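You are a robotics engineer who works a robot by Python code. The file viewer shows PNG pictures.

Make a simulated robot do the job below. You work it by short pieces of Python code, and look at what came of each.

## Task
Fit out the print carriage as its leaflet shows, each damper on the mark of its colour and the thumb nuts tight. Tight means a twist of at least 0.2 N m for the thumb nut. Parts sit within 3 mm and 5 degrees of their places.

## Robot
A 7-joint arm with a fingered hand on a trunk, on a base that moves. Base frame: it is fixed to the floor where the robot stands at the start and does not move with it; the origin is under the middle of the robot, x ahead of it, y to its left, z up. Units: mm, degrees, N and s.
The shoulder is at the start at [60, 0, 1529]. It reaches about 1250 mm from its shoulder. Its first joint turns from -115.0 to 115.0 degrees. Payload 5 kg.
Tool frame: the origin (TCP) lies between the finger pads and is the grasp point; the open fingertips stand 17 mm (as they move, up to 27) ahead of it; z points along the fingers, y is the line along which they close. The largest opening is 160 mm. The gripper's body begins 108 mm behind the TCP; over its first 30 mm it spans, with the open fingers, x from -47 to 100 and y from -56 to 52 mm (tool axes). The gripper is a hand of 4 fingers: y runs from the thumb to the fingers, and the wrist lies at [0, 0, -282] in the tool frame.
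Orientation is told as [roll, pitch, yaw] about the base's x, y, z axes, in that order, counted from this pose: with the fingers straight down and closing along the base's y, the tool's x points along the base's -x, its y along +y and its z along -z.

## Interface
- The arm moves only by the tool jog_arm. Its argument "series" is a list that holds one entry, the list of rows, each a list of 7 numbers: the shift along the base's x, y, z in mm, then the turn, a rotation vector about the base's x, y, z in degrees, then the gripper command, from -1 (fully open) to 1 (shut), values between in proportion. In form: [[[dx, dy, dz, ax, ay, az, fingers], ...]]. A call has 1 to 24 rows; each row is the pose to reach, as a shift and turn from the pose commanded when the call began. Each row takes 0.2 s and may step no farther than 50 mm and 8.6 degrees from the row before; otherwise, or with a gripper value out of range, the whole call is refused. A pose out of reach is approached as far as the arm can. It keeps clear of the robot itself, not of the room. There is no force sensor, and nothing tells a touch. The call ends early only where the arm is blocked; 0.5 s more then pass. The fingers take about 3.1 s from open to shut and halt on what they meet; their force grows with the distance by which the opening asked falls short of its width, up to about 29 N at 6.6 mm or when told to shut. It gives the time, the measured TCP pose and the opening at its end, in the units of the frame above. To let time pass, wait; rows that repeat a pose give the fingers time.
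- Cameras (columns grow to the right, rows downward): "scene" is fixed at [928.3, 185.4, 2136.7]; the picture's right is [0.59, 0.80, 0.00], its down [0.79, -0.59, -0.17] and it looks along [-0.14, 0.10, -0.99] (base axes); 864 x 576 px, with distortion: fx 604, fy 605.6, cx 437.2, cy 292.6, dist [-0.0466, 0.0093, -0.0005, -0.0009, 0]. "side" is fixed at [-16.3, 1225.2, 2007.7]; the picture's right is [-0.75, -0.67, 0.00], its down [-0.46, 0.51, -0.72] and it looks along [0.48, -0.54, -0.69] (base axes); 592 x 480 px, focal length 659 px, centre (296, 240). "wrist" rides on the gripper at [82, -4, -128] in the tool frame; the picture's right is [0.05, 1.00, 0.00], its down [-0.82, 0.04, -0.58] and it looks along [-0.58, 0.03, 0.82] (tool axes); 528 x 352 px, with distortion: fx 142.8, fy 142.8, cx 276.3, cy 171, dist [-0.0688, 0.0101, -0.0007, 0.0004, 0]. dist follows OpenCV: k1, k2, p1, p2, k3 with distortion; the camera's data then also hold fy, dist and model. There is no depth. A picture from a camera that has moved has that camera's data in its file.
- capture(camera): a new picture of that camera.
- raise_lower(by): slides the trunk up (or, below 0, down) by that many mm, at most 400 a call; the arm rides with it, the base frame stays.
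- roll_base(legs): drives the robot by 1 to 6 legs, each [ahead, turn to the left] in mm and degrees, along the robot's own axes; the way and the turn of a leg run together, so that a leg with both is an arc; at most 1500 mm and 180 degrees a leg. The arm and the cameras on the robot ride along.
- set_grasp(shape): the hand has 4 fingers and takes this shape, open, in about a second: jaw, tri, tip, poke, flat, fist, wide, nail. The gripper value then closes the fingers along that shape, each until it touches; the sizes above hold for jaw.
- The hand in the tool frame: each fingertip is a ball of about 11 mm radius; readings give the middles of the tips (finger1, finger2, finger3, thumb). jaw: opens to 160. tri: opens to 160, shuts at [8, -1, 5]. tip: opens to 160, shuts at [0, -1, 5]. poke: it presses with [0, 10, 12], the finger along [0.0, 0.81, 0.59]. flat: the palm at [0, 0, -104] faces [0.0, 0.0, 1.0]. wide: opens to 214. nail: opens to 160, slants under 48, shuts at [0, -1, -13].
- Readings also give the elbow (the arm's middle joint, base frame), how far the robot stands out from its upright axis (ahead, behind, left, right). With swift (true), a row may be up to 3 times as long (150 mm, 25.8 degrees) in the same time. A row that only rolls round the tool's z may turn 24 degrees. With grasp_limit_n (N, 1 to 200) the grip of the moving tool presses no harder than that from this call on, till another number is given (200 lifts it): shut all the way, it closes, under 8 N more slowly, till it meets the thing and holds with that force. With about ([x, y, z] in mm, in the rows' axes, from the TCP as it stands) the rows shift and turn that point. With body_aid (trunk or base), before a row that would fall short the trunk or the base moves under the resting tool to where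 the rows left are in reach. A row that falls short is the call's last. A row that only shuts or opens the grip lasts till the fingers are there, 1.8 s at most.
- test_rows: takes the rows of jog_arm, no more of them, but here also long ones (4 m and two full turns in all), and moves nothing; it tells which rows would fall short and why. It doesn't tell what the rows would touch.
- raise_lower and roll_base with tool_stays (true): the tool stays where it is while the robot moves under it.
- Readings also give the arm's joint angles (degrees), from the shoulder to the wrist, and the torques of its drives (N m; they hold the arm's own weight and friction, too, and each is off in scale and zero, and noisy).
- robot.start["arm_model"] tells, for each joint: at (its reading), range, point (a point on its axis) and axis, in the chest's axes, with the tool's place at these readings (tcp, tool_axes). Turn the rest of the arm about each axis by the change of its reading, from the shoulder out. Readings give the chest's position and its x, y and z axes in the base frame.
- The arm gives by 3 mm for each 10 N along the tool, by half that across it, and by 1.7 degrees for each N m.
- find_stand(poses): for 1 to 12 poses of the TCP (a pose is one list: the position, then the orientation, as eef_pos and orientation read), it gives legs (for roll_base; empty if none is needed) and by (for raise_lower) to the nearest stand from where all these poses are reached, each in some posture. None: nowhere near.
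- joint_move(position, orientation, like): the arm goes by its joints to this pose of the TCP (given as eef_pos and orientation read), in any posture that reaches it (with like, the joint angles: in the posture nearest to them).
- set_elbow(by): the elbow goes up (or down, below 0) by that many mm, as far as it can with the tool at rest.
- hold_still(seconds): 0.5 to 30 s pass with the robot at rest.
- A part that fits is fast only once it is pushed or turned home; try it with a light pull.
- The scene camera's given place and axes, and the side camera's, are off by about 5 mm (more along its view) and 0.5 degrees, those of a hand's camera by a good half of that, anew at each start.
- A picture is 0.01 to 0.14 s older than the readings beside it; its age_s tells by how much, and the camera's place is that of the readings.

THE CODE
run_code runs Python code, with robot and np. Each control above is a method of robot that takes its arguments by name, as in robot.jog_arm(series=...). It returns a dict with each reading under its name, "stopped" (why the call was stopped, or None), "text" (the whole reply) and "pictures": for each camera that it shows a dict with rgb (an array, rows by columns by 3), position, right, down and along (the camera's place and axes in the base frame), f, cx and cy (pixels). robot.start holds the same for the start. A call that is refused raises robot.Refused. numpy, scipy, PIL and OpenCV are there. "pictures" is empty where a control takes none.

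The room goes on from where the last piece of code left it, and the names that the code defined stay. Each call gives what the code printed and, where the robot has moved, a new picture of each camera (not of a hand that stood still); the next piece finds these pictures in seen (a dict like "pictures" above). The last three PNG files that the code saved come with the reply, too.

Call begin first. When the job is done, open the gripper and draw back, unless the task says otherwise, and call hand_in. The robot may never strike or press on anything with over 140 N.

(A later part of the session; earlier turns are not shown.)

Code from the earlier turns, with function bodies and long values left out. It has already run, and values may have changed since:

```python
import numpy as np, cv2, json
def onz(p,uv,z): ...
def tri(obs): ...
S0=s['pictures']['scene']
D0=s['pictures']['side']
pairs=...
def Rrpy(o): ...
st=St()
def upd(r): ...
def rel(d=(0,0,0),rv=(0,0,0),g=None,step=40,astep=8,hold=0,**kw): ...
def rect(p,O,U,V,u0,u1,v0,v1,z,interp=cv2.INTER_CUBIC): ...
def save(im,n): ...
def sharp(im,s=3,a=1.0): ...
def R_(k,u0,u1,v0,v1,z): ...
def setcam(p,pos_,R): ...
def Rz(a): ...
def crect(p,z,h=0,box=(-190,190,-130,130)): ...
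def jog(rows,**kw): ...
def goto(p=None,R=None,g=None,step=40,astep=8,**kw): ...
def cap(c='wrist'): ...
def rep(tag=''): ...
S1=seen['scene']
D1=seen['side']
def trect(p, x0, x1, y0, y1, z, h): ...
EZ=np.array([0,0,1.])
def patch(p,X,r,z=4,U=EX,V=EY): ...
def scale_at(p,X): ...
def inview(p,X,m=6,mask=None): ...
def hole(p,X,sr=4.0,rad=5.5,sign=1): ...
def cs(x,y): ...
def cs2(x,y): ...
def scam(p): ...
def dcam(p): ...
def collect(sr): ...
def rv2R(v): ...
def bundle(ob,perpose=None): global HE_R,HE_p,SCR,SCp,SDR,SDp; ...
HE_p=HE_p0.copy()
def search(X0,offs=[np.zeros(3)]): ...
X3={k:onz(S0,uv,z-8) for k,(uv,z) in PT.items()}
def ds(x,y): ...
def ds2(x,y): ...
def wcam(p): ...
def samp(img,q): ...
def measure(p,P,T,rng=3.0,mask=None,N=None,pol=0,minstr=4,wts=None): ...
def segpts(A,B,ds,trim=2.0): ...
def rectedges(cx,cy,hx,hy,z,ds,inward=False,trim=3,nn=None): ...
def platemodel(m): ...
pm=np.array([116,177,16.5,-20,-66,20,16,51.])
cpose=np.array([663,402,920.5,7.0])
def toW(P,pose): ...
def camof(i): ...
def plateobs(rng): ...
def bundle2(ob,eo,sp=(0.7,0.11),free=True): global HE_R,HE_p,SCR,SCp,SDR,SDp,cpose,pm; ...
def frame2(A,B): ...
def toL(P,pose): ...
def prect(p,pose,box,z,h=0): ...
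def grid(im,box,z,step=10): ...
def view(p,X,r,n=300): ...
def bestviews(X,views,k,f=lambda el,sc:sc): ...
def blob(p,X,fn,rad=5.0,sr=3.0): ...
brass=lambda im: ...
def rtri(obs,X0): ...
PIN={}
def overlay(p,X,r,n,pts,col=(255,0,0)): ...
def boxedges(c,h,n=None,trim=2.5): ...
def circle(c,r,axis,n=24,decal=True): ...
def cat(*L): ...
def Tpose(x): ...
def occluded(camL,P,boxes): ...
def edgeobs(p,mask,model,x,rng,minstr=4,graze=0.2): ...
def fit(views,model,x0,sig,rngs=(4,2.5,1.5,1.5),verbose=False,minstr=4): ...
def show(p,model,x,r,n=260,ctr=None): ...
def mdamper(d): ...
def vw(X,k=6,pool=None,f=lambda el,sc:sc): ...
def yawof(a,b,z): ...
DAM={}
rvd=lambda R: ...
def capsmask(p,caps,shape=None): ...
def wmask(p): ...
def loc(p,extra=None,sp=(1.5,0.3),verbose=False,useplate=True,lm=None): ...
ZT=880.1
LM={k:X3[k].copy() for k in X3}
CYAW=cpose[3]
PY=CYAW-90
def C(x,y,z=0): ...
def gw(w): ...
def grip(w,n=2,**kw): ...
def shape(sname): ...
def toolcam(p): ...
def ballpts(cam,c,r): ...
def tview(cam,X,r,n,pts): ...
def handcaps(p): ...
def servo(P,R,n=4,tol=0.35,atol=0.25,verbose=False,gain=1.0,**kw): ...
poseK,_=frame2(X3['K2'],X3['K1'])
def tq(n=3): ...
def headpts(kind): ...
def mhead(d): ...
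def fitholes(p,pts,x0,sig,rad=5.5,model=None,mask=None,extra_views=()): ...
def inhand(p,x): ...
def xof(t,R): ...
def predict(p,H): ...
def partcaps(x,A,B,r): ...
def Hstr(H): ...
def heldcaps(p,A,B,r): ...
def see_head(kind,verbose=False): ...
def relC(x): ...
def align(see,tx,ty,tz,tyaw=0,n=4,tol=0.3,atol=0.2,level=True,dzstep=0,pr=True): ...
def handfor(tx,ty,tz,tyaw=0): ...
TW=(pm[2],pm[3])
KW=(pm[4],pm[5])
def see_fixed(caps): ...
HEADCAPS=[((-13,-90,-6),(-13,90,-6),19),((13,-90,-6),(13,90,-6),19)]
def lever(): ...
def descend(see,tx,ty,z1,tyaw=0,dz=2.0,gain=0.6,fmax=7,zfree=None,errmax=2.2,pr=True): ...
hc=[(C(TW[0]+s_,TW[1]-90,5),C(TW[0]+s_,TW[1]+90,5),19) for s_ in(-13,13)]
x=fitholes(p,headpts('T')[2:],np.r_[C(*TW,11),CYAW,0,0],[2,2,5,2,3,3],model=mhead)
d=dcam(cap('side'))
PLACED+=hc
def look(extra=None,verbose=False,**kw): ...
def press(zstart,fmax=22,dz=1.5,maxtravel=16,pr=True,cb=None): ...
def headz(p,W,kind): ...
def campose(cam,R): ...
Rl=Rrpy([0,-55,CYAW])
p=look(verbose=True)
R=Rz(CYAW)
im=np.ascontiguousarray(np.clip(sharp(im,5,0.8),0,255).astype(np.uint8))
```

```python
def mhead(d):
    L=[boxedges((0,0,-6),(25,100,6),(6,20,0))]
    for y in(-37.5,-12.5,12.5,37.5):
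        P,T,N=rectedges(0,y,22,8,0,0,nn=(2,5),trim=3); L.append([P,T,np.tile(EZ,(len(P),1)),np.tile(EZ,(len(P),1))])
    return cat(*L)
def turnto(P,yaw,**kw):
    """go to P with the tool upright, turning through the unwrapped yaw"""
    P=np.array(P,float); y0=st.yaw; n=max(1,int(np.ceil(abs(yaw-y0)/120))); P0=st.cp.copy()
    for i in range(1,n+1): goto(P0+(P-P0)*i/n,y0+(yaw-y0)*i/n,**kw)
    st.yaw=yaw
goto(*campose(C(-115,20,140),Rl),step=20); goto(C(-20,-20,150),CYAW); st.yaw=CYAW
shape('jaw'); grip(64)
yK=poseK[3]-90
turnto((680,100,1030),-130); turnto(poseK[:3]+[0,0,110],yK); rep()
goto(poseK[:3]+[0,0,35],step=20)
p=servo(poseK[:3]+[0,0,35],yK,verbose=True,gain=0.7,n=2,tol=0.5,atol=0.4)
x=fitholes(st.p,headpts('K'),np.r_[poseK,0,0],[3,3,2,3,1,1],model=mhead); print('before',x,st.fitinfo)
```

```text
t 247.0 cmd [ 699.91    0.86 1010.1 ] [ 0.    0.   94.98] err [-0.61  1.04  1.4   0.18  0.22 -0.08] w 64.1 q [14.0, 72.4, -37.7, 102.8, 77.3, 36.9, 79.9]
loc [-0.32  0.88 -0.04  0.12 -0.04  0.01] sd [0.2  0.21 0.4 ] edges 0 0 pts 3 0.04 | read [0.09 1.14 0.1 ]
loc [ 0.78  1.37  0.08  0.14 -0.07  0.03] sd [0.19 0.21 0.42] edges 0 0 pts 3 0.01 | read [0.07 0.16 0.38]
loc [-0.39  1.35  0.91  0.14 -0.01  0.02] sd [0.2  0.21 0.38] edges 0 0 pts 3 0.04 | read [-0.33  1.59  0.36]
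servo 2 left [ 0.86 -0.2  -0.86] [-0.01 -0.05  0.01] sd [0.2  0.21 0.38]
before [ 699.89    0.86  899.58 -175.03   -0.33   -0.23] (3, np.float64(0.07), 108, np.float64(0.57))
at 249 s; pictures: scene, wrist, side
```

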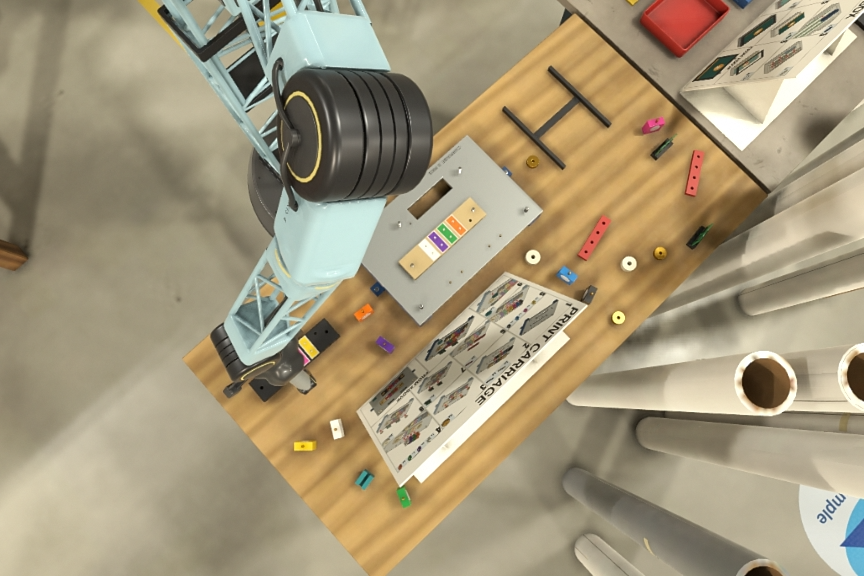

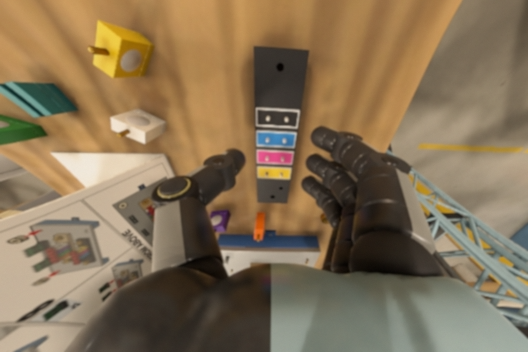

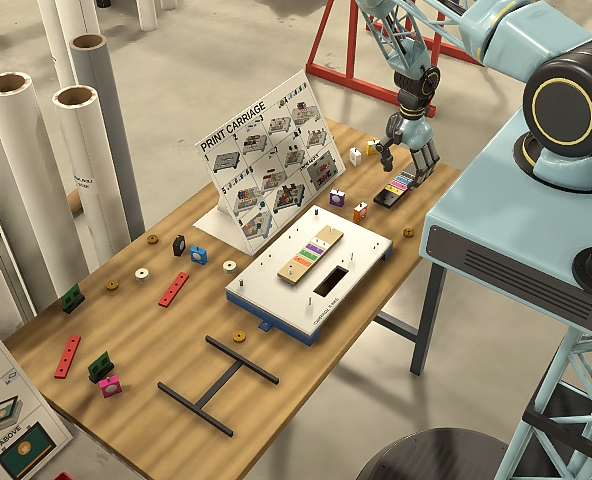

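```python
rel((0,0,-28),step=10); servo(poseK[:3]+[0,0,2.5],yK,n=2,tol=0.6,atol=0.4,gain=0.7)
for k in('K1','K2','Kk'): LM.pop(k)
r=grip(0,grasp_limit_n=15); print(r['gripper_width'])
rel((0,0,25),step=8)
p=look(); x=fitholes(p,headpts('K'),np.r_[poseK+[0,0,25,0],0,0],[3,3,3,3,2,1],model=mhead); H=inhand(p,x); print('lifted',x,st.fitinfo,Hstr(H),st.fitsd); st.H=H
goto(st.cp*[1,1,0]+[0,0,1010],step=25); turnto((660,100,1010),-180); turnto(C(*KW,90),PY)
p=look(); x=fitholes(p,headpts('K'),predict(p,H),[3,3,3,3,2,1],model=mhead); H2=inhand(p,x); print('arrived',relC(x),st.fitinfo,Hstr(H2)); st.H=H2
def see_fixed(caps):
    def f(verbose=False):
        p=cap(); ex=sum([heldcaps(p,*c) for c in caps],[]); p['y']=loc(p,ex+PLACED,verbose=verbose); st.p=p; return predict(p,st.H)
    return f
goto(*handfor(*KW,52),step=12); see_fixed(HEADCAPS)(True)
ok=descend(see_fixed(HEADCAPS),*KW,40)
```

```text
servo 2 left [ 0.06  0.53 -0.27] [-0.01  0.02  0.02] sd [0.07 0.07 0.4 ]
45.2
lifted [ 701.25    0.93  925.19 -175.2     0.16   -0.  ] (2, np.float64(0.05), 95, np.float64(0.38)) [-0.86 -0.54  2.76 89.85  0.06  0.05] [0.1  0.13 0.25 0.07 0.18 0.64]
arrived [-65.54  21.52  86.09  -0.27  -0.93   0.3 ] (3, np.float64(0.39), 90, np.float64(0.57)) [ 1.94  0.18  2.14 89.45 -0.74  0.35]
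loc [ 0.13  0.05 -1.82 -0.28 -0.13  0.03] sd [0.17 0.16 0.21] edges 76 0.08 pts 3 0.07 | read [ 0.72 -0.35 -1.45]
   [-65.15  19.94  49.43   0.03  -0.3   -0.16] F 0.0 zerr -0.6 [0.06, -0.32, 0.18]
   [-65.36  20.88  47.02   0.02  -0.27  -0.12] F 0.2 zerr -1.0 [0.1, -0.34, 0.25]
   [-65.17  19.49  45.24   0.04  -0.29  -0.17] F 2.5 zerr -0.7 [0.21, -0.31, 0.3]
   [-65.06  20.08  43.1    0.01  -0.32  -0.18] F 0.7 zerr -0.9 [0.18, -0.35, 0.19]
   [-65.14  19.98  41.24   0.04  -0.32  -0.16] F 0.3 zerr -0.8 [0.25, -0.4, 0.29]
   [-65.78  19.29  39.44   0.05  -0.3   -0.12] F 0.4 zerr -1.3 [0.17, -0.32, 0.36]
at 265 s; pictures: scene, wrist, side
```

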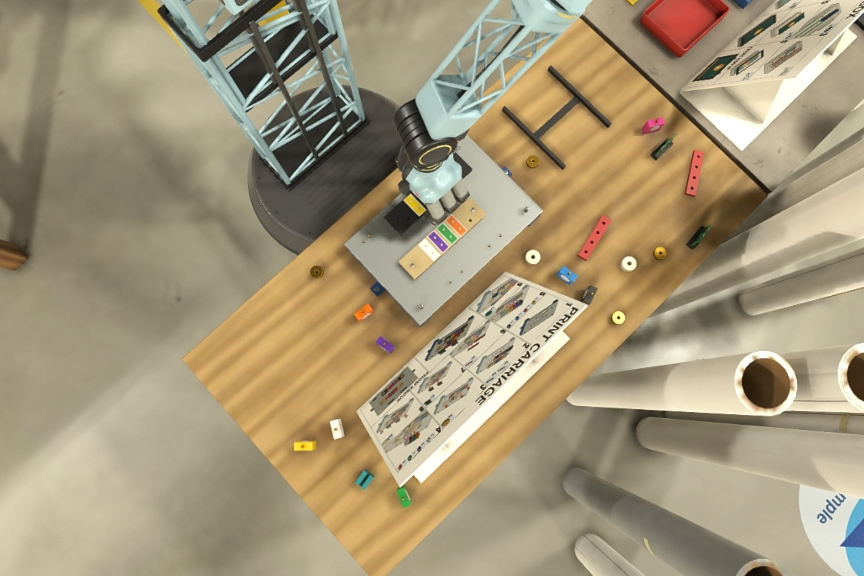

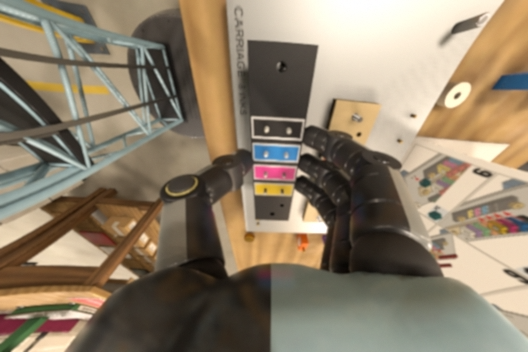

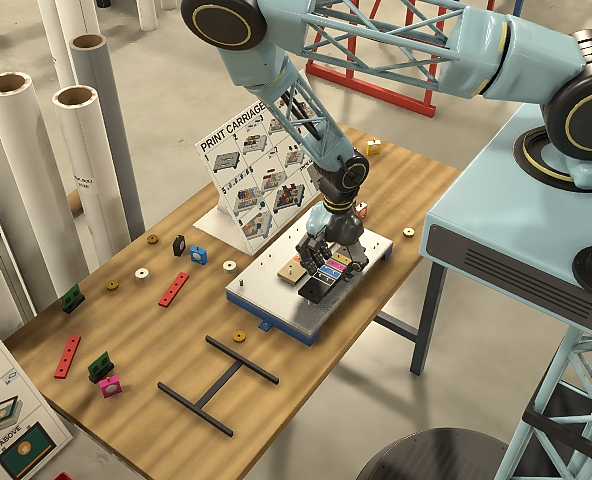

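```python
p=st.p; w=wcam(p); bx=(-110,110,-32,32); ims=[]
def mheadK(d):
    L=[boxedges((0,0,-6),(25,100,6),(6,20,0))]
    return cat(*L)
for Hh in(H,H2):
    x=predict(p,Hh); t,R=Tpose(x); im=rect(w,t,-R[:,1],R[:,0],*bx,6); im=np.ascontiguousarray((255*(im/255.)**0.6).astype(np.uint8))
    for P in np.vstack([mhead(0)[0][mhead(0)[0][:,2]==0]]+[circle(c,3.5,EZ,12)[0] for c in headpts('K')]): cv2.circle(im,(int(round((110-P[1])*6)),int(round((32-P[0])*6))),1,(255,0,0),-1)
    ims.append(im); print(relC(x))
save(np.vstack(ims),'a.png')
```

```text
[-66.47  16.49  38.78   0.45   0.49  -0.42]
[-65.78  19.29  39.44   0.05  -0.3   -0.12]
at 265 s; pictures: a.png
```

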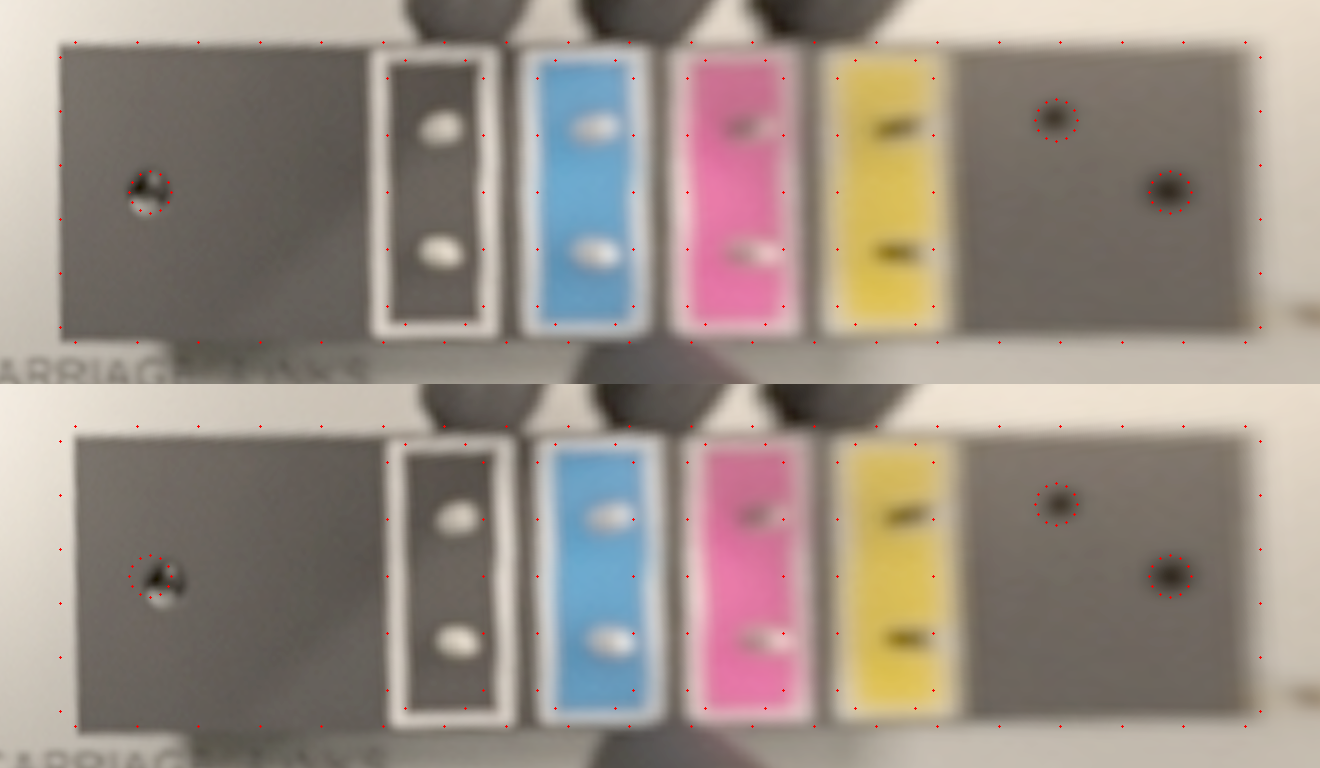

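```python
st.H=H
goto(*handfor(*KW,50),step=12)
ok=descend(see_fixed(HEADCAPS),*KW,18.8,zfree=34)
print(st.p['vp'][2]-cpose[2])
```

```text
[-65.38  19.82  47.32  -0.06   0.1   -0.11] F 0.0 zerr -0.7 [-0.05, -0.57, 0.3]
   [-64.89  20.15  45.5   -0.05   0.08  -0.13] F 1.2 zerr -0.5 [0.07, -0.45, 0.29]
   [-64.89  20.24  43.76  -0.03   0.09  -0.15] F 0.5 zerr -0.2 [0.14, -0.3, 0.23]
   [-64.69  20.49  42.16  -0.04   0.11  -0.07] F 0.9 zerr 0.2 [0.15, -0.29, 0.26]
   [-65.45  20.04  39.39  -0.04   0.08  -0.14] F 0.7 zerr -0.6 [0.16, -0.26, 0.22]
   [-65.22  20.31  37.52  -0.06   0.06  -0.07] F 1.2 zerr -0.5 [0.18, -0.37, 0.28]
   [-65.13  20.45  35.81   0.44   0.02  -0.03] F -1.1 zerr -0.2 [-0.12, -0.15, 0.29]
   [-65.57  20.04  33.1   -0.05  -0.    -0.07] F 2.4 zerr -0.9 [0.11, -0.46, 0.27]
   [-65.39  20.    31.24  -0.05  -0.01  -0.08] F 0.8 zerr -0.8 [0.07, -0.23, 0.18]
   [-65.68  19.67  29.65  -0.04   0.02  -0.11] F 3.9 zerr -0.3 [0.19, -0.31, 0.22]
   [-65.41  19.85  27.8   -0.04   0.03  -0.1 ] F 0.6 zerr -0.2 [-0.01, -0.51, 0.39]
   [-65.1   20.04  25.96  -0.04   0.02  -0.07] F 0.3 zerr -0.0 [0.19, -0.23, 0.27]
   [-65.11  20.06  23.83  -0.04   0.03  -0.05] F -1.3 zerr -0.2 [0.19, -0.21, 0.31]
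   [-65.18  20.1   21.37  -0.04   0.    -0.08] F 1.0 zerr -0.6 [0.1, -0.34, 0.3]
   [-65.27  20.01  19.45  -0.03   0.01  -0.11] F -2.6 zerr -0.6 [0.11, -0.01, 0.26]
   [-65.27  20.01  19.11  -0.06   0.04  -0.15] F -1.1 zerr -0.2 [0.13, -0.08, 0.22]
21.879736347180142
at 275 s; pictures: scene, wrist, side
```

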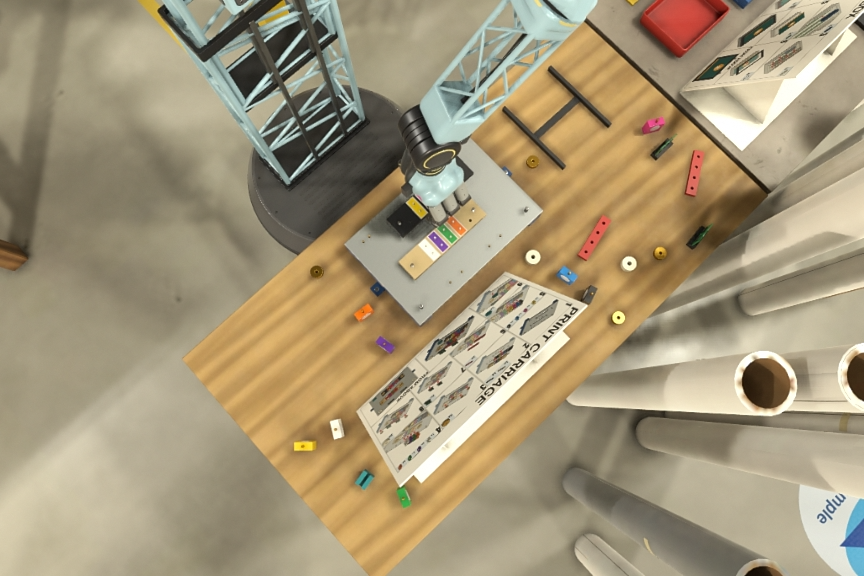

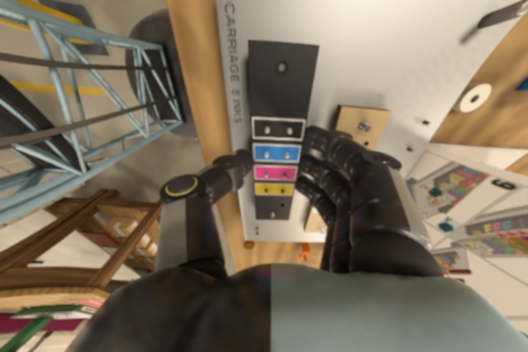

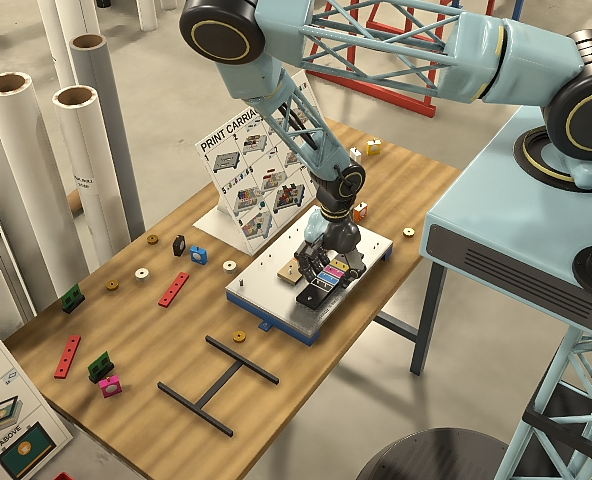

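```python
grip(60); rel((0,0,45),step=10)
PLACED+=[(C(KW[0]+s_,KW[1]-90,5),C(KW[0]+s_,KW[1]+90,5),19) for s_ in(-13,13)]
shape('tip'); grip(8)
for yy in (58,-58):
    goto(C(KW[0]+13-(6 if yy<0 else 0),KW[1]+yy,60),PY); goto(C(KW[0]+13-(6 if yy<0 else 0),KW[1]+yy,38),step=10)
    press(0,fmax=18)
    rel((0,0,35),step=10)
goto(C(-25,10,70),PY); shape('wide'); V=[]
for P,yw in [(C(-25,10,60),PY),(C(-25,-70,60),PY),(C(0,0,70),CYAW)]:
    goto(P,yw); p=look(verbose=True); V.append((wcam(p),wmask(p)))
st.yaw=CYAW
goto(C(-25,200,120),CYAW); V+=[(scam(cap('scene')),None)]
HP={}
for k,W in(('T',TW),('K',KW)):
    HP[k]=fit(V,mhead,np.r_[C(*W,12),CYAW,0,0],[2,2,3,2,1,1],rngs=(2,1.5,1.5)); print(k,relC(HP[k]),st.fitinfo)
save(np.hstack([crect(V[2][0],3,12.5,(-130,130,-100,60)),crect(V[3][0],3,12.5,(-130,130,-100,60))]),'a.png')
```

```text
[(36.5, 36.7, 0.0), (35.0, 35.0, 1.8), (33.5, 33.6, -1.7), (32.0, 32.3, -0.7), (30.5, 31.6, 6.4), (29.0, 31.3, 8.6), (27.5, 31.1, 8.8), (26.0, 31.4, 19.7)]
[(36.5, 36.0, 0.0), (35.0, 34.1, -0.7), (33.5, 32.9, -0.5), (32.0, 31.7, -1.0), (30.5, 31.3, 1.1), (29.0, 31.4, 7.0), (27.5, 31.4, 11.0), (26.0, 31.0, 15.4), (24.5, 29.1, 6.8), (23.0, 30.4, 19.4)]
loc [ 0.16 -0.93  0.62  0.09  0.    0.11] sd [0.15 0.13 0.11] edges 127 0.12 pts 6 0.07 | read [1.66 0.36 1.07]
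loc [-0.99 -1.82 -1.45  0.19 -0.06  0.11] sd [0.18 0.17 0.12] edges 104 0.11 pts 5 0.09 | read [-0.85 -1.34 -1.83]
loc [ 0.65  0.1  -0.38 -0.28  0.04  0.04] sd [0.11 0.12 0.08] edges 156 0.12 pts 7 0.17 | read [-1.39 -0.19 -0.13]
T [ 16.2  -19.84  12.86  -0.08   0.17   1.01] [(78, 0.35), (76, 0.31), (123, 0.4), (82, 0.18)]
K [-64.72  20.31  12.51   0.2    0.36   0.71] [(75, 0.81), (58, 0.25), (92, 0.38), (115, 0.75)]
at 308 s; pictures: scene, wrist, side, a.png
```

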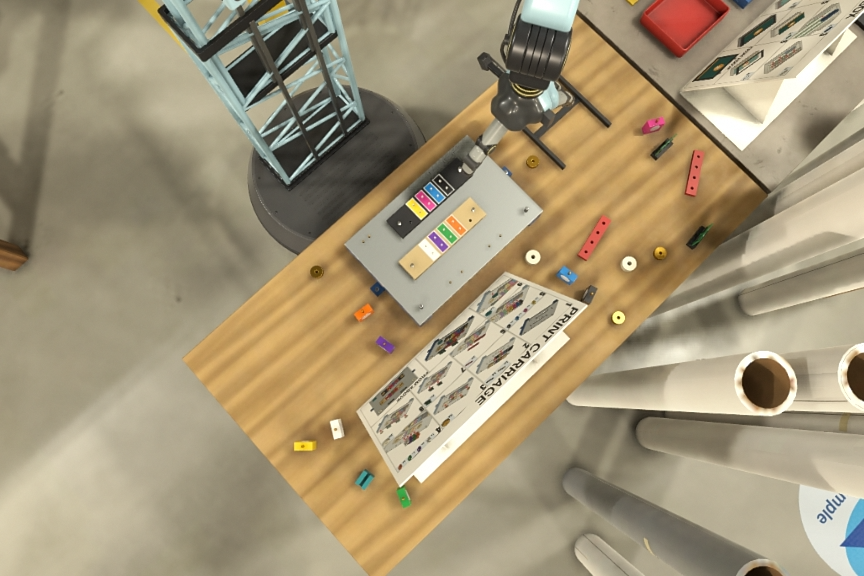

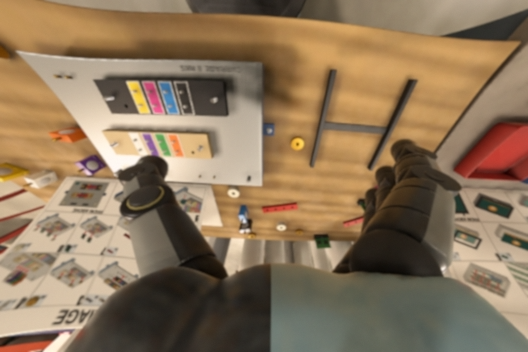

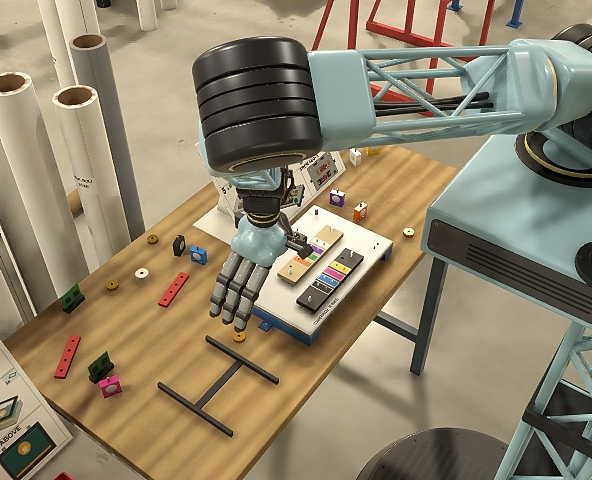

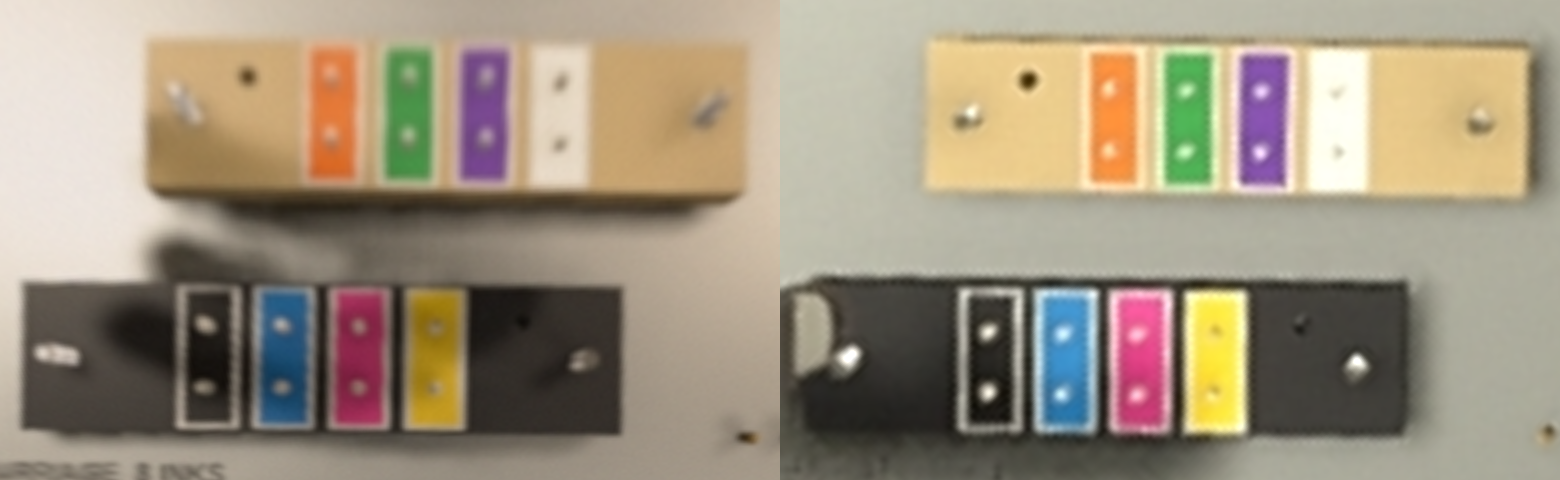

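```python
goto((650,500,1250),[0,0,6.4]); goto((800,330,1480),[0,-55,0]); goto((870,230,1620),[0,-82,0]); rep()
ims=[]
for sh,w_ in [('tip',24),('nail',24),('nail',38),('tri',24)]:
    shape(sh); grip(w_,3); q=cap('scene'); c=scam(q); R=st.cR
    bx=(-110,150,-90,40); im=rect(c,st.cp,R[:,1],-R[:,2],bx[0],bx[1],-bx[3],-bx[2],3); im=np.ascontiguousarray((255*(im/255.)**0.65).astype(np.uint8))
    for u in range(-110,150,10):
        for v in range(-90,40,10): cv2.circle(im,(int((u-bx[0])*3),int((v-bx[2])*3)),2 if u==0 or v==0 else 1,(255,0,0),-1)
    ims.append(im); print(sh,w_,q['r']['fingertips'])
save(np.vstack([np.hstack(ims[:2]),np.hstack(ims[2:])]),'a.png')
```

```text
t 314.6 cmd [ 870.  230. 1620.] [ -0. -82.  -0.] err [ 0.1   1.5  -0.2   0.01 -0.   -0.1 ] w 212.4 q [-36.7, 86.3, -106.4, 137.7, 158.2, 97.2, -172.6]
tip 24 [[29.8, 124.9, -15.0], [-0.6, 21.5, 6.2], [-29.9, 121.3, -11.8], [-0.1, -24.3, 3.3]]
nail 24 [[29.8, 124.9, -15.0], [-0.2, 21.4, -11.9], [-30.3, 118.4, -9.4], [-0.1, -24.8, -14.5]]
nail 38 [[29.8, 121.0, -12.2], [-0.1, 28.8, -11.9], [-30.4, 121.3, -11.8], [-0.5, -31.8, -14.4]]
tri 24 [[30.1, 23.1, 7.1], [-0.1, 23.0, 6.7], [-29.5, 124.9, -14.3], [-0.9, -25.0, 3.8]]
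at 332 s; pictures: scene, wrist, side, a.png
```

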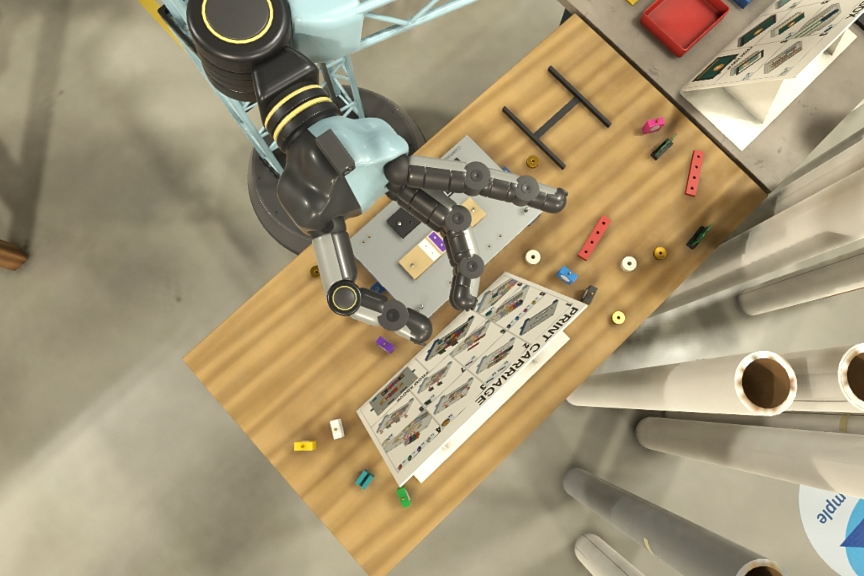

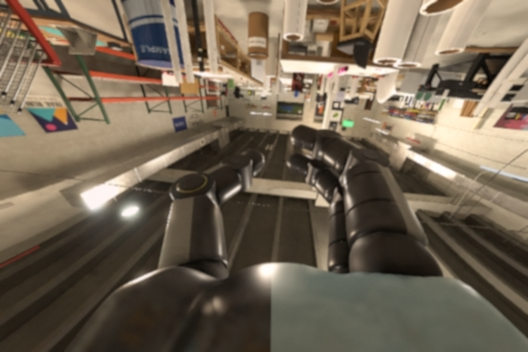

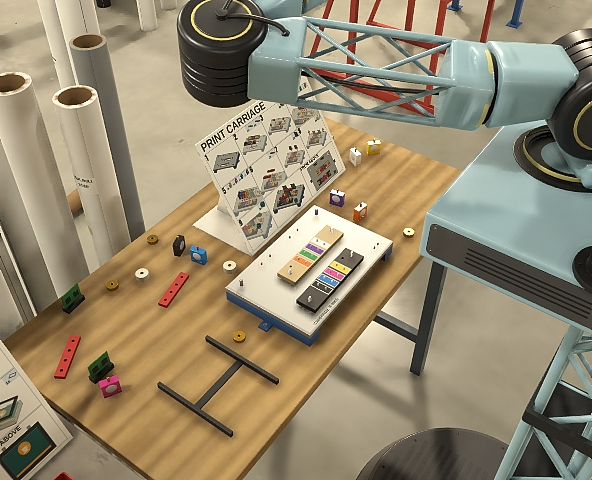

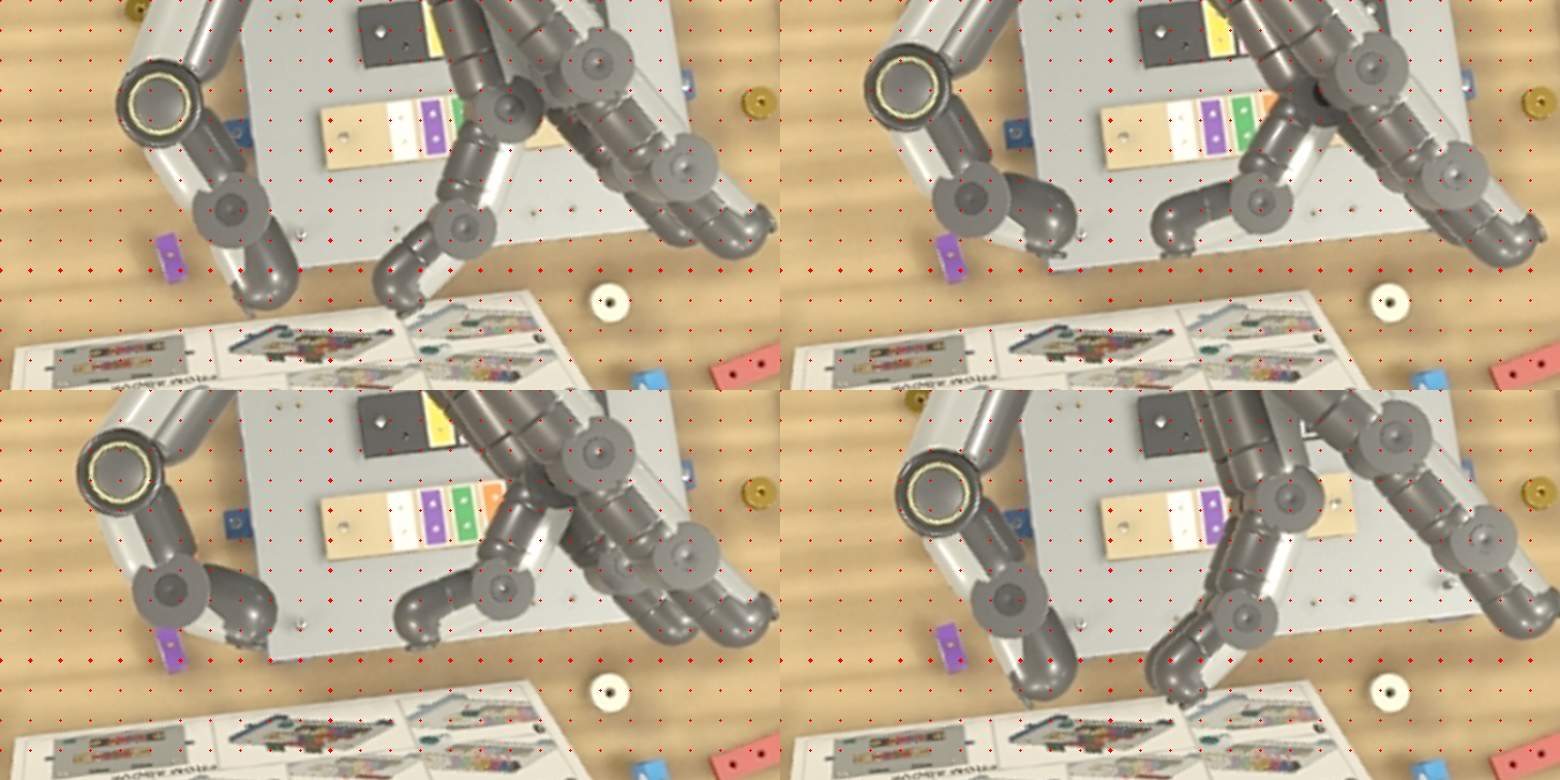

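```python
def jmove(P,o,like=None):
    kw={} if like is None else {'like':[float(a) for a in like]}
    r=upd(robot.joint_move(position=[float(a) for a in P],orientation=[float(a) for a in o],**kw))
    st.cp=np.array(P,float); st.cR=Rrpy(o); st.yaw=o[2]; rep('jm')
jmove((680,500,1280),[0,0,6.4],[-8,30,0,128,0,20,-90])
shape('wide')
goto((700,660,1050),CYAW)
nA=X3['nutA']; print(nA)
Rl=Rrpy([0,-50,CYAW]); cam=nA+Rz(CYAW)@[-95,0,62]
goto(*campose(cam+[0,0,60],Rl)); goto(*campose(cam,Rl),step=15); p=look(verbose=True); rep()
w=wcam(p); pts=np.vstack([circle(nA*[1,1,0]+[0,0,z_],13,EZ,16)[0] for z_ in(ZT,nA[2])])
save(np.hstack([overlay(w,nA-[0,0,7],25,500,pts),np.clip(sharp(view(w,nA-[0,0,7],25,500),8,1),0,255)]),'a.png')
goto(*campose(cam+[0,0,70],Rl),step=20); goto((660,655,1010),CYAW)
```

```text
jm t 338.5 cmd [ 680.  500. 1280.] [0.  0.  6.4] err [ 0.3  -0.1  -0.4   0.11 -0.09  0.  ] w 23.9 q [-11.7, 26.7, -3.8, 129.7, 4.1, 23.6, -85.6]
[655.44 652.67 893.57]
loc [ 0.57 -0.6  -1.12  0.21  0.09 -0.07] sd [0.63 0.08 0.38] edges 14 0.17 pts 3 0.01 | read [ 0.19 -1.02 -1.34]
 t 344.8 cmd [707.91 662.32 936.34] [ -0.  -50.    6.4] err [ 0.19 -1.02 -1.34  0.07 -0.09 -0.02] w 213.6 q [-48.0, 82.8, -9.8, 117.9, 30.5, -60.3, -65.2]
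at 348 s; pictures: scene, wrist, side, a.png
```

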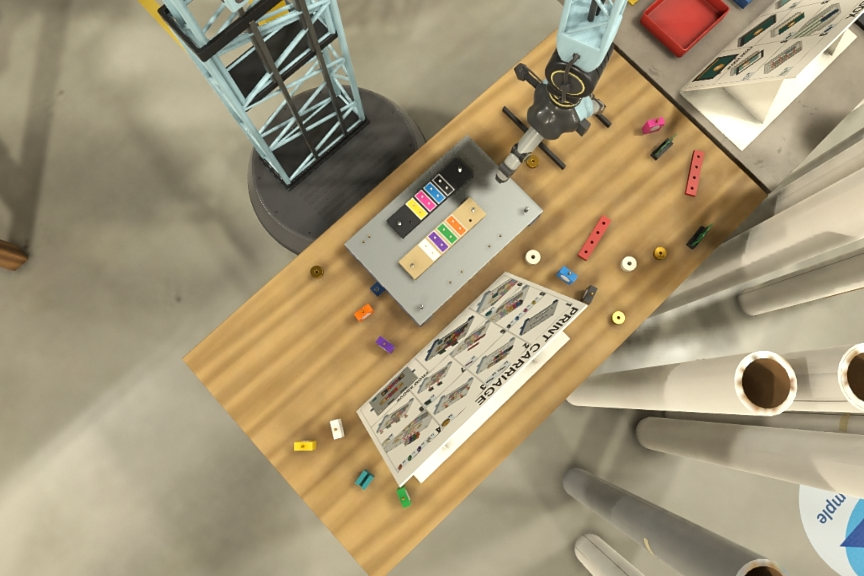

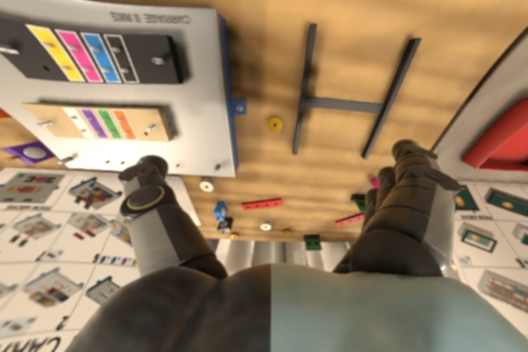

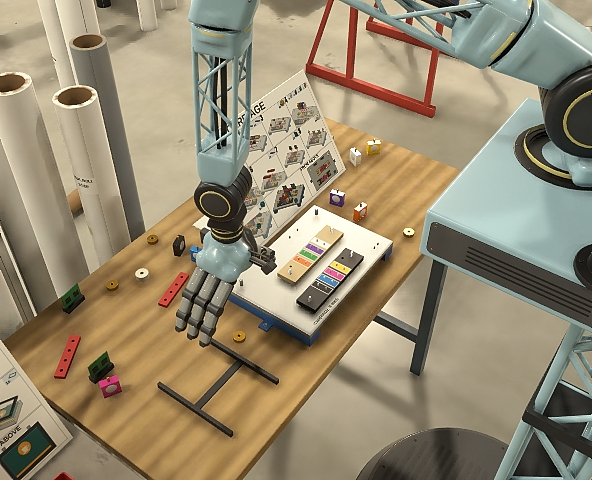

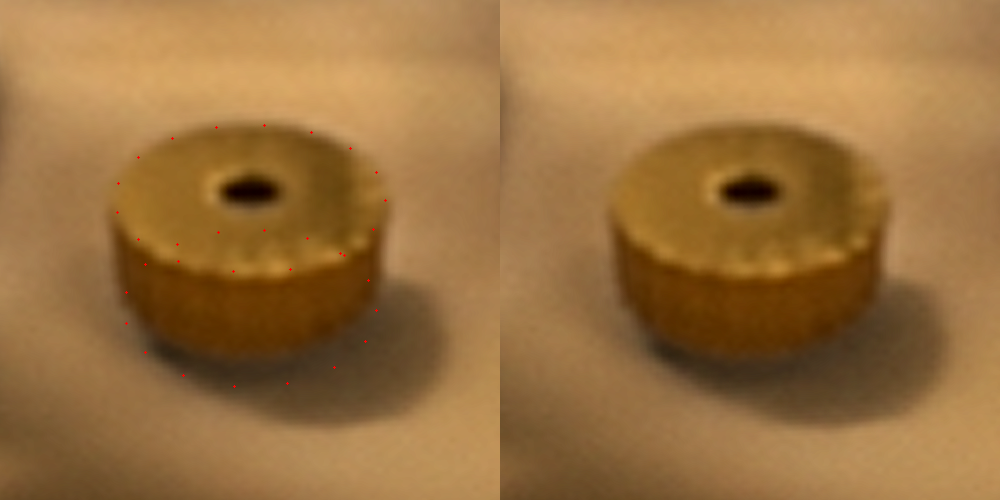

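```python
from scipy.spatial import cKDTree
S2=scam(S1); D2=dcam(D1); FIX=[(scam(S0),None),(dcam(D0),None)]
def boxcloud(c,h,yaw,ds=3.0):
    ax=[np.linspace(-a,a,max(2,int(2*a/ds)+1)) for a in h]; G=np.stack(np.meshgrid(*ax),-1).reshape(-1,3); G=G[(np.abs(np.abs(G)-h)<1e-6).any(1)]
    return G@Rz(yaw).T+c
def cylcloud(c,r,z0,z1,ds=3.0):
    a=np.linspace(0,6.283,max(8,int(6.28*r/ds))); return np.vstack([np.c_[c[0]+r*np.cos(a),c[1]+r*np.sin(a),np.full(len(a),z)] for z in np.linspace(z0,z1,max(2,int((z1-z0)/ds)+1))]+[[c[0],c[1],z1]])
def quad(A,B,Cc,D,ds=5):
    A,B,Cc,D=map(np.array,(A,B,Cc,D)); u=np.linspace(0,1,int(np.linalg.norm(B-A)/ds)+2)[:,None,None]; v=np.linspace(0,1,int(np.linalg.norm(D-A)/ds)+2)[None,:,None]
    return ((A*(1-u)+B*u)*(1-v)+(D*(1-u)+Cc*u)*v).reshape(-1,3)
T2=lambda a,b:tri([(scam(S0),np.array(a,float)),(dcam(D0),np.array(b,float))])[0]
LF={k:T2(*pairs[k]) for k in('leafTL','leafTR','leafBL','leafBR')}; print(LF)
fl=onz(scam(S0),(569.5,338.5),ZT+2); fr_=onz(scam(S0),(421.3,483),ZT+2); print('foot',fl,fr_)
Hb=[T2(cs(256,272),ds(1190,850)),T2(cs(497,508),ds(832,631)),T2(cs(440,110),ds(960,1113)),T2(cs(678,340),ds(594,864))]; print(Hb)
OBS={'leaflet':np.vstack([quad(LF['leafBL'],LF['leafBR'],LF['leafTR'],LF['leafTL']),quad(LF['leafBL'],LF['leafBR'],fr_,fl),quad(LF['leafTL'],LF['leafTR'],fr_,fl)]),
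'rack':np.vstack([boxcloud((a+b)/2*[1,1,0]+[0,0,(ZT+a[2])/2],np.array([np.linalg.norm(a-b)/2+3,5,(a[2]-ZT)/2]),np.degrees(np.arctan2(*(b-a)[1::-1]))) for a,b in(Hb[:2],Hb[2:])]),
'plate':boxcloud(C(0,0,-19),np.array([115,175,19.5]),CYAW,4),
'tubes':np.vstack([cylcloud((1207,595),45,880,1230,8),cylcloud((1273,699),45,880,1290,8),cylcloud((1200,830),50,880,2000,10)]),
'leaflet2':quad((700,1030,880),(1000,1060,880),(1000,1150,1150),(690,1120,1150),8)}
STUD={'TL':(pm[2],pm[3]+85),'TR':(pm[2],pm[3]-85),'KL':(pm[4],pm[5]+85),'KR':(pm[4],pm[5]-85),'PL':(88.3,150.7),'PR':(88.3,-150.3)}
for k,v in STUD.items(): OBS['stud'+k]=cylcloud(C(*v),4 if k[0]=='P' else 3,cpose[2],cpose[2]+(20 if k[0]=='P' else 24.5))
for k,W in(('T',TW),('K',KW)):
    OBS['head'+k]=boxcloud(C(*W,6.5),np.array([25,100,6.]),CYAW); OBS['pins'+k]=np.array([C(W[0]+a,W[1]+b,z_) for a in(-10,10) for b in(-37.5,-12.5,12.5,37.5) for z_ in(15,20)])
OBS['bpins']=np.array([C(*v[:2],z_) for v in PIN.values() for z_ in(4,9)])
for k in('nutA','nutB','nutC','nutD','pul1','pul2'): OBS[k]=cylcloud(X3[k],13 if k[0]=='n' else 15,ZT,X3[k][2])
STRIP={k:np.r_[frame2(X3[k+'0'],X3[k+'3'])[0],0,0] for k in 'ab'}; print(STRIP)
for k in 'ab': OBS['strip'+k]=boxcloud(STRIP[k][:3]-[0,0,4],np.array([10,50,4.]),STRIP[k][3])
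mdam=lambda d:mdamper([])
for k,src,uv,a,b in [('white',S2,(336.3,429.6),(336,420),(338,438)),('yellow',S2,cs2(291,865),cs2(256,865),cs2(330,865)),('green',S2,cs2(693,1074),cs2(680,1040),cs2(705,1108))]:
    X=onz(src,uv,ZT+44); X[2]=ZT; DAM[k]=np.r_[X,yawof(a,b,918),0,0]
for k in DAM:
    x=DAM[k][:6].copy(); x[2]=ZT; V=([(S2,None),(D2,None)] if k in('white','green') else FIX+vw(x[:3]+[0,0,18],4))
    if k=='green': V=V[:1]
    x=fit(V,mdam,x,[5,5,0,10,0,0]); DAM[k]=x; OBS[k]=np.vstack([boxcloud(x[:3]+[0,0,19],np.array([18,8,19.]),x[3]),[x[:3]+[0,0,50]]]); print(k,x,st.fitinfo)
def mboard(d):
    bw,bt,bh,pw,pt,ph=d if len(d) else BD
    B=[((0,0,bh/2),(bt/2,bw/2,bh/2)),((0,0,(bh+ph)/2),(pt/2,pw/2,(ph-bh)/2))]
    return cat(boxedges(*B[0],(4,10,1)),boxedges(*B[1],(0,10,8)))+[B]
BRD={}; rows=[]
for k,X,yw in [('b1',(792,896),137-90),('b2',(995,825),141-90)]:
    A,B={'b1':(cs(850,468),cs(925,405)),'b2':(cs(995,828),cs(1058,752))}[k]; Pa=onz(S2,A,ZT+8);Pb=onz(S2,B,ZT+8); X=(Pa+Pb)/2; X[2]=ZT
    V=FIX+vw(X+[0,0,20],6); x=fit(V,mboard,[*X,yawof(A,B,888)-90,0,0,52,16,9,50,3,46],[5,5,0,10,0,0,3,3,2,3,1,4],verbose=True); BRD[k]=x
    rows.append(np.hstack([show(p_,mboard,x,42,250) for p_,m in V[:6]]))
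    OBS[k]=boxcloud(x[:3]+[0,0,23],np.array([8,26,23.]),x[3])
save(np.vstack(rows),'a.png')
TEAL=onz(S2,cs2(540,998),ZT+22); OBS['teal']=cylcloud(TEAL,20,ZT,ZT+26); print(TEAL)
def handmodel(sh,w):
    d=(w-24)/2; A=lambda x,y,z:np.array([x,y,z],float); caps=[]
    def chain(pts,rs): caps.extend([(pts[i],pts[i+1],rs[i],rs[i+1]) for i in range(len(pts)-1)])
    nail=sh=='nail'
    chain([A(0,-24.5-d,-14),A(0,-48-d,-20),A(0,-69-d*.5,-57),A(0,-35,-105)] if nail else [A(0,-24.5-d,4),A(0,-35-d,-16),A(0,-59-d*.6,-52),A(0,-35,-105)],[13,16,18,20])
    for x in(30,0,-30):
        act=x==0 or sh in('jaw','wide') or (sh=='tri' and x==30)
        if not act: chain([A(x,124,-14),A(x,107,-34),A(x,80,-66),A(x,40,-105)],[12,14,14,14])
        elif nail: chain([A(x,22+d,-12),A(x,49+d,-19),A(x,70+d*.3,-54),A(x,40,-105)],[10,13,14,14])
        else: chain([A(x,22+d,6),A(x,43+d,-10),A(x,58+d*.6,-51),A(x,40,-105)],[10,13,14,14])
    chain([A(0,0,-140),A(0,0,-200),A(0,0,-282)],[58,50,60]); chain([A(40,0,-135),A(85,-4,-135)],[22,22])
    P=[];Rr=[]
    for a,b,r0,r1 in caps:
        f=np.linspace(0,1,int(np.linalg.norm(b-a)/4)+2); P.append(a+f[:,None]*(b-a)); Rr.append(r0+f*(r1-r0))
    return np.vstack(P),np.concatenate(Rr)
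_trees={}
def clear(P,R,sh,w,skip=(),top=4):
    if np.ndim(R)==0: R=Rrpy([0,0,R])
    Q,r=handmodel(sh,w); Q=Q@R.T+P; out=[]
    for k,v in OBS.items():
        if k in skip: continue
        if k not in _trees or _trees[k][0] is not v: _trees[k]=(v,cKDTree(v))
        out.append((round(float((_trees[k][1].query(Q)[0]-r).min()),1),k))
    return sorted(out)[:top]
for k in('nutA','nutB','nutC','nutD'):
    print(k,[(yw,)+clear(X3[k]*[1,1,0]+[0,0,ZT],yw,'nail',38,(k,))[0] for yw in range(-240,91,30)])
```

```text
{'leafTL': array([ 959.5,  474.5, 1144.9]), 'leafTR': array([1006.31,   57.73, 1143.24]), 'leafBL': array([811.66, 456.79, 883.43]), 'leafBR': array([859.36,  39.08, 880.39])}
foot [1002.08  478.73  882.1 ] [1049.96   61.69  882.1 ]
[array([519.81, 677.8 , 890.84]), array([706.04, 699.32, 892.31]), array([503.89, 821.03, 890.18]), array([689.79, 841.71, 891.29])]
{'a': array([865.94, 654.71, 888.88,  20.13,   0.  ,   0.  ]), 'b': array([884.57, 925.2 , 889.04,  38.09,   0.  ,   0.  ])}
blue [894.6  551.51 880.1   15.55   0.     0.  ] [(57, 0.15), (83, 0.16), (60, 0.2), (72, 0.16), (39, 0.29), (44, 0.28)]
black [954.41 561.05 880.1  -64.3    0.     0.  ] [(20, 0.06), (78, 0.26), (77, 0.43), (28, 0.33), (44, 0.38), (78, 0.14)]
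pink [748.75 914.56 880.1   69.01   0.     0.  ] [(79, 0.24), (72, 0.12), (71, 0.24), (16, 0.22), (28, 0.12), (27, 0.2)]
orange [707.12 169.54 880.1   90.48   0.     0.  ] [(16, 0.07), (77, 0.23), (72, 0.29), (68, 0.29), (23, 0.19), (70, 0.46)]
purple [786.4  165.9  880.1   16.72   0.     0.  ] [(12, 0.21), (78, 0.14), (72, 0.19), (31, 0.78), (60, 0.25), (75, 0.28)]
white [863.17  -8.72 880.1  -19.41   0.     0.  ] [(16, 0.15), (73, 0.52)]
yellow [852.61 -78.12 880.1   54.29   0.     0.  ] [(12, 0.14), (78, 0.28), (55, 0.16), (60, 0.23), (59, 0.2), (76, 0.41)]
green [1046.8    21.08  880.1   -13.73    0.      0.  ] [(12, 0.08)]
[800.33 901.52 880.1    5.83   0.     0.    51.7   18.17   1.33  49.63   1.41  49.24] [(36, 0.31), (80, 0.18), (37, 0.41), (19, 0.96), (43, 0.19), (55, 0.29), (78, 0.22), (56, 0.38)]
[998.02 833.27 880.1   12.34   0.     0.    51.61  17.36   0.53  49.96   0.5   49.55] [(37, 0.45), (84, 0.17), (52, 0.26), (54, 0.25), (80, 0.29), (72, 0.13), (67, 0.25), (52, 0.17)]
[975.56 -21.03 902.1 ]
nutA [(-240, -12.7, 'plate'), (-210, -13.3, 'plate'), (-180, -12.0, 'plate'), (-150, -12.1, 'plate'), (-120, -12.8, 'plate'), (-90, 14.7, 'rack'), (-60, 2.7, 'rack'), (-30, -6.3, 'rack'), (0, -9.8, 'plate'), (30, -7.1, 'rack'), (60, -6.6, 'rack'), (90, -8.4, 'rack')]
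nutB [(-240, 34.9, 'plate'), (-210, 8.2, 'plate'), (-180, -3.3, 'plate'), (-150, 17.1, 'plate'), (-120, 27.4, 'orange'), (-90, -10.9, 'orange'), (-60, -10.6, 'orange'), (-30, -11.8, 'plate'), (0, -12.2, 'plate'), (30, 1.0, 'plate'), (60, 41.8, 'plate'), (90, 36.8, 'orange')]
nutC [(-240, -5.4, 'stripa'), (-210, -10.7, 'b2'), (-180, -1.1, 'pul2'), (-150, 15.0, 'nutD'), (-120, 46.6, 'pul2'), (-90, 40.5, 'pul2'), (-60, 13.0, 'b2'), (-30, -12.9, 'b2'), (0, -12.2, 'b2'), (30, 18.5, 'b2'), (60, 41.9, 'stripb'), (90, -0.5, 'stripa')]
nutD [(-240, -11.4, 'blue'), (-210, -11.9, 'leaflet'), (-180, -11.8, 'leaflet'), (-150, 30.6, 'pul2'), (-120, 16.8, 'tubes'), (-90, -7.1, 'black'), (-60, -12.7, 'black'), (-30, 15.4, 'black'), (0, 16.3, 'nutC'), (30, -10.2, 'pul2'), (60, -8.6, 'pul2'), (90, -12.2, 'blue')]
at 348 s; pictures: a.png
```

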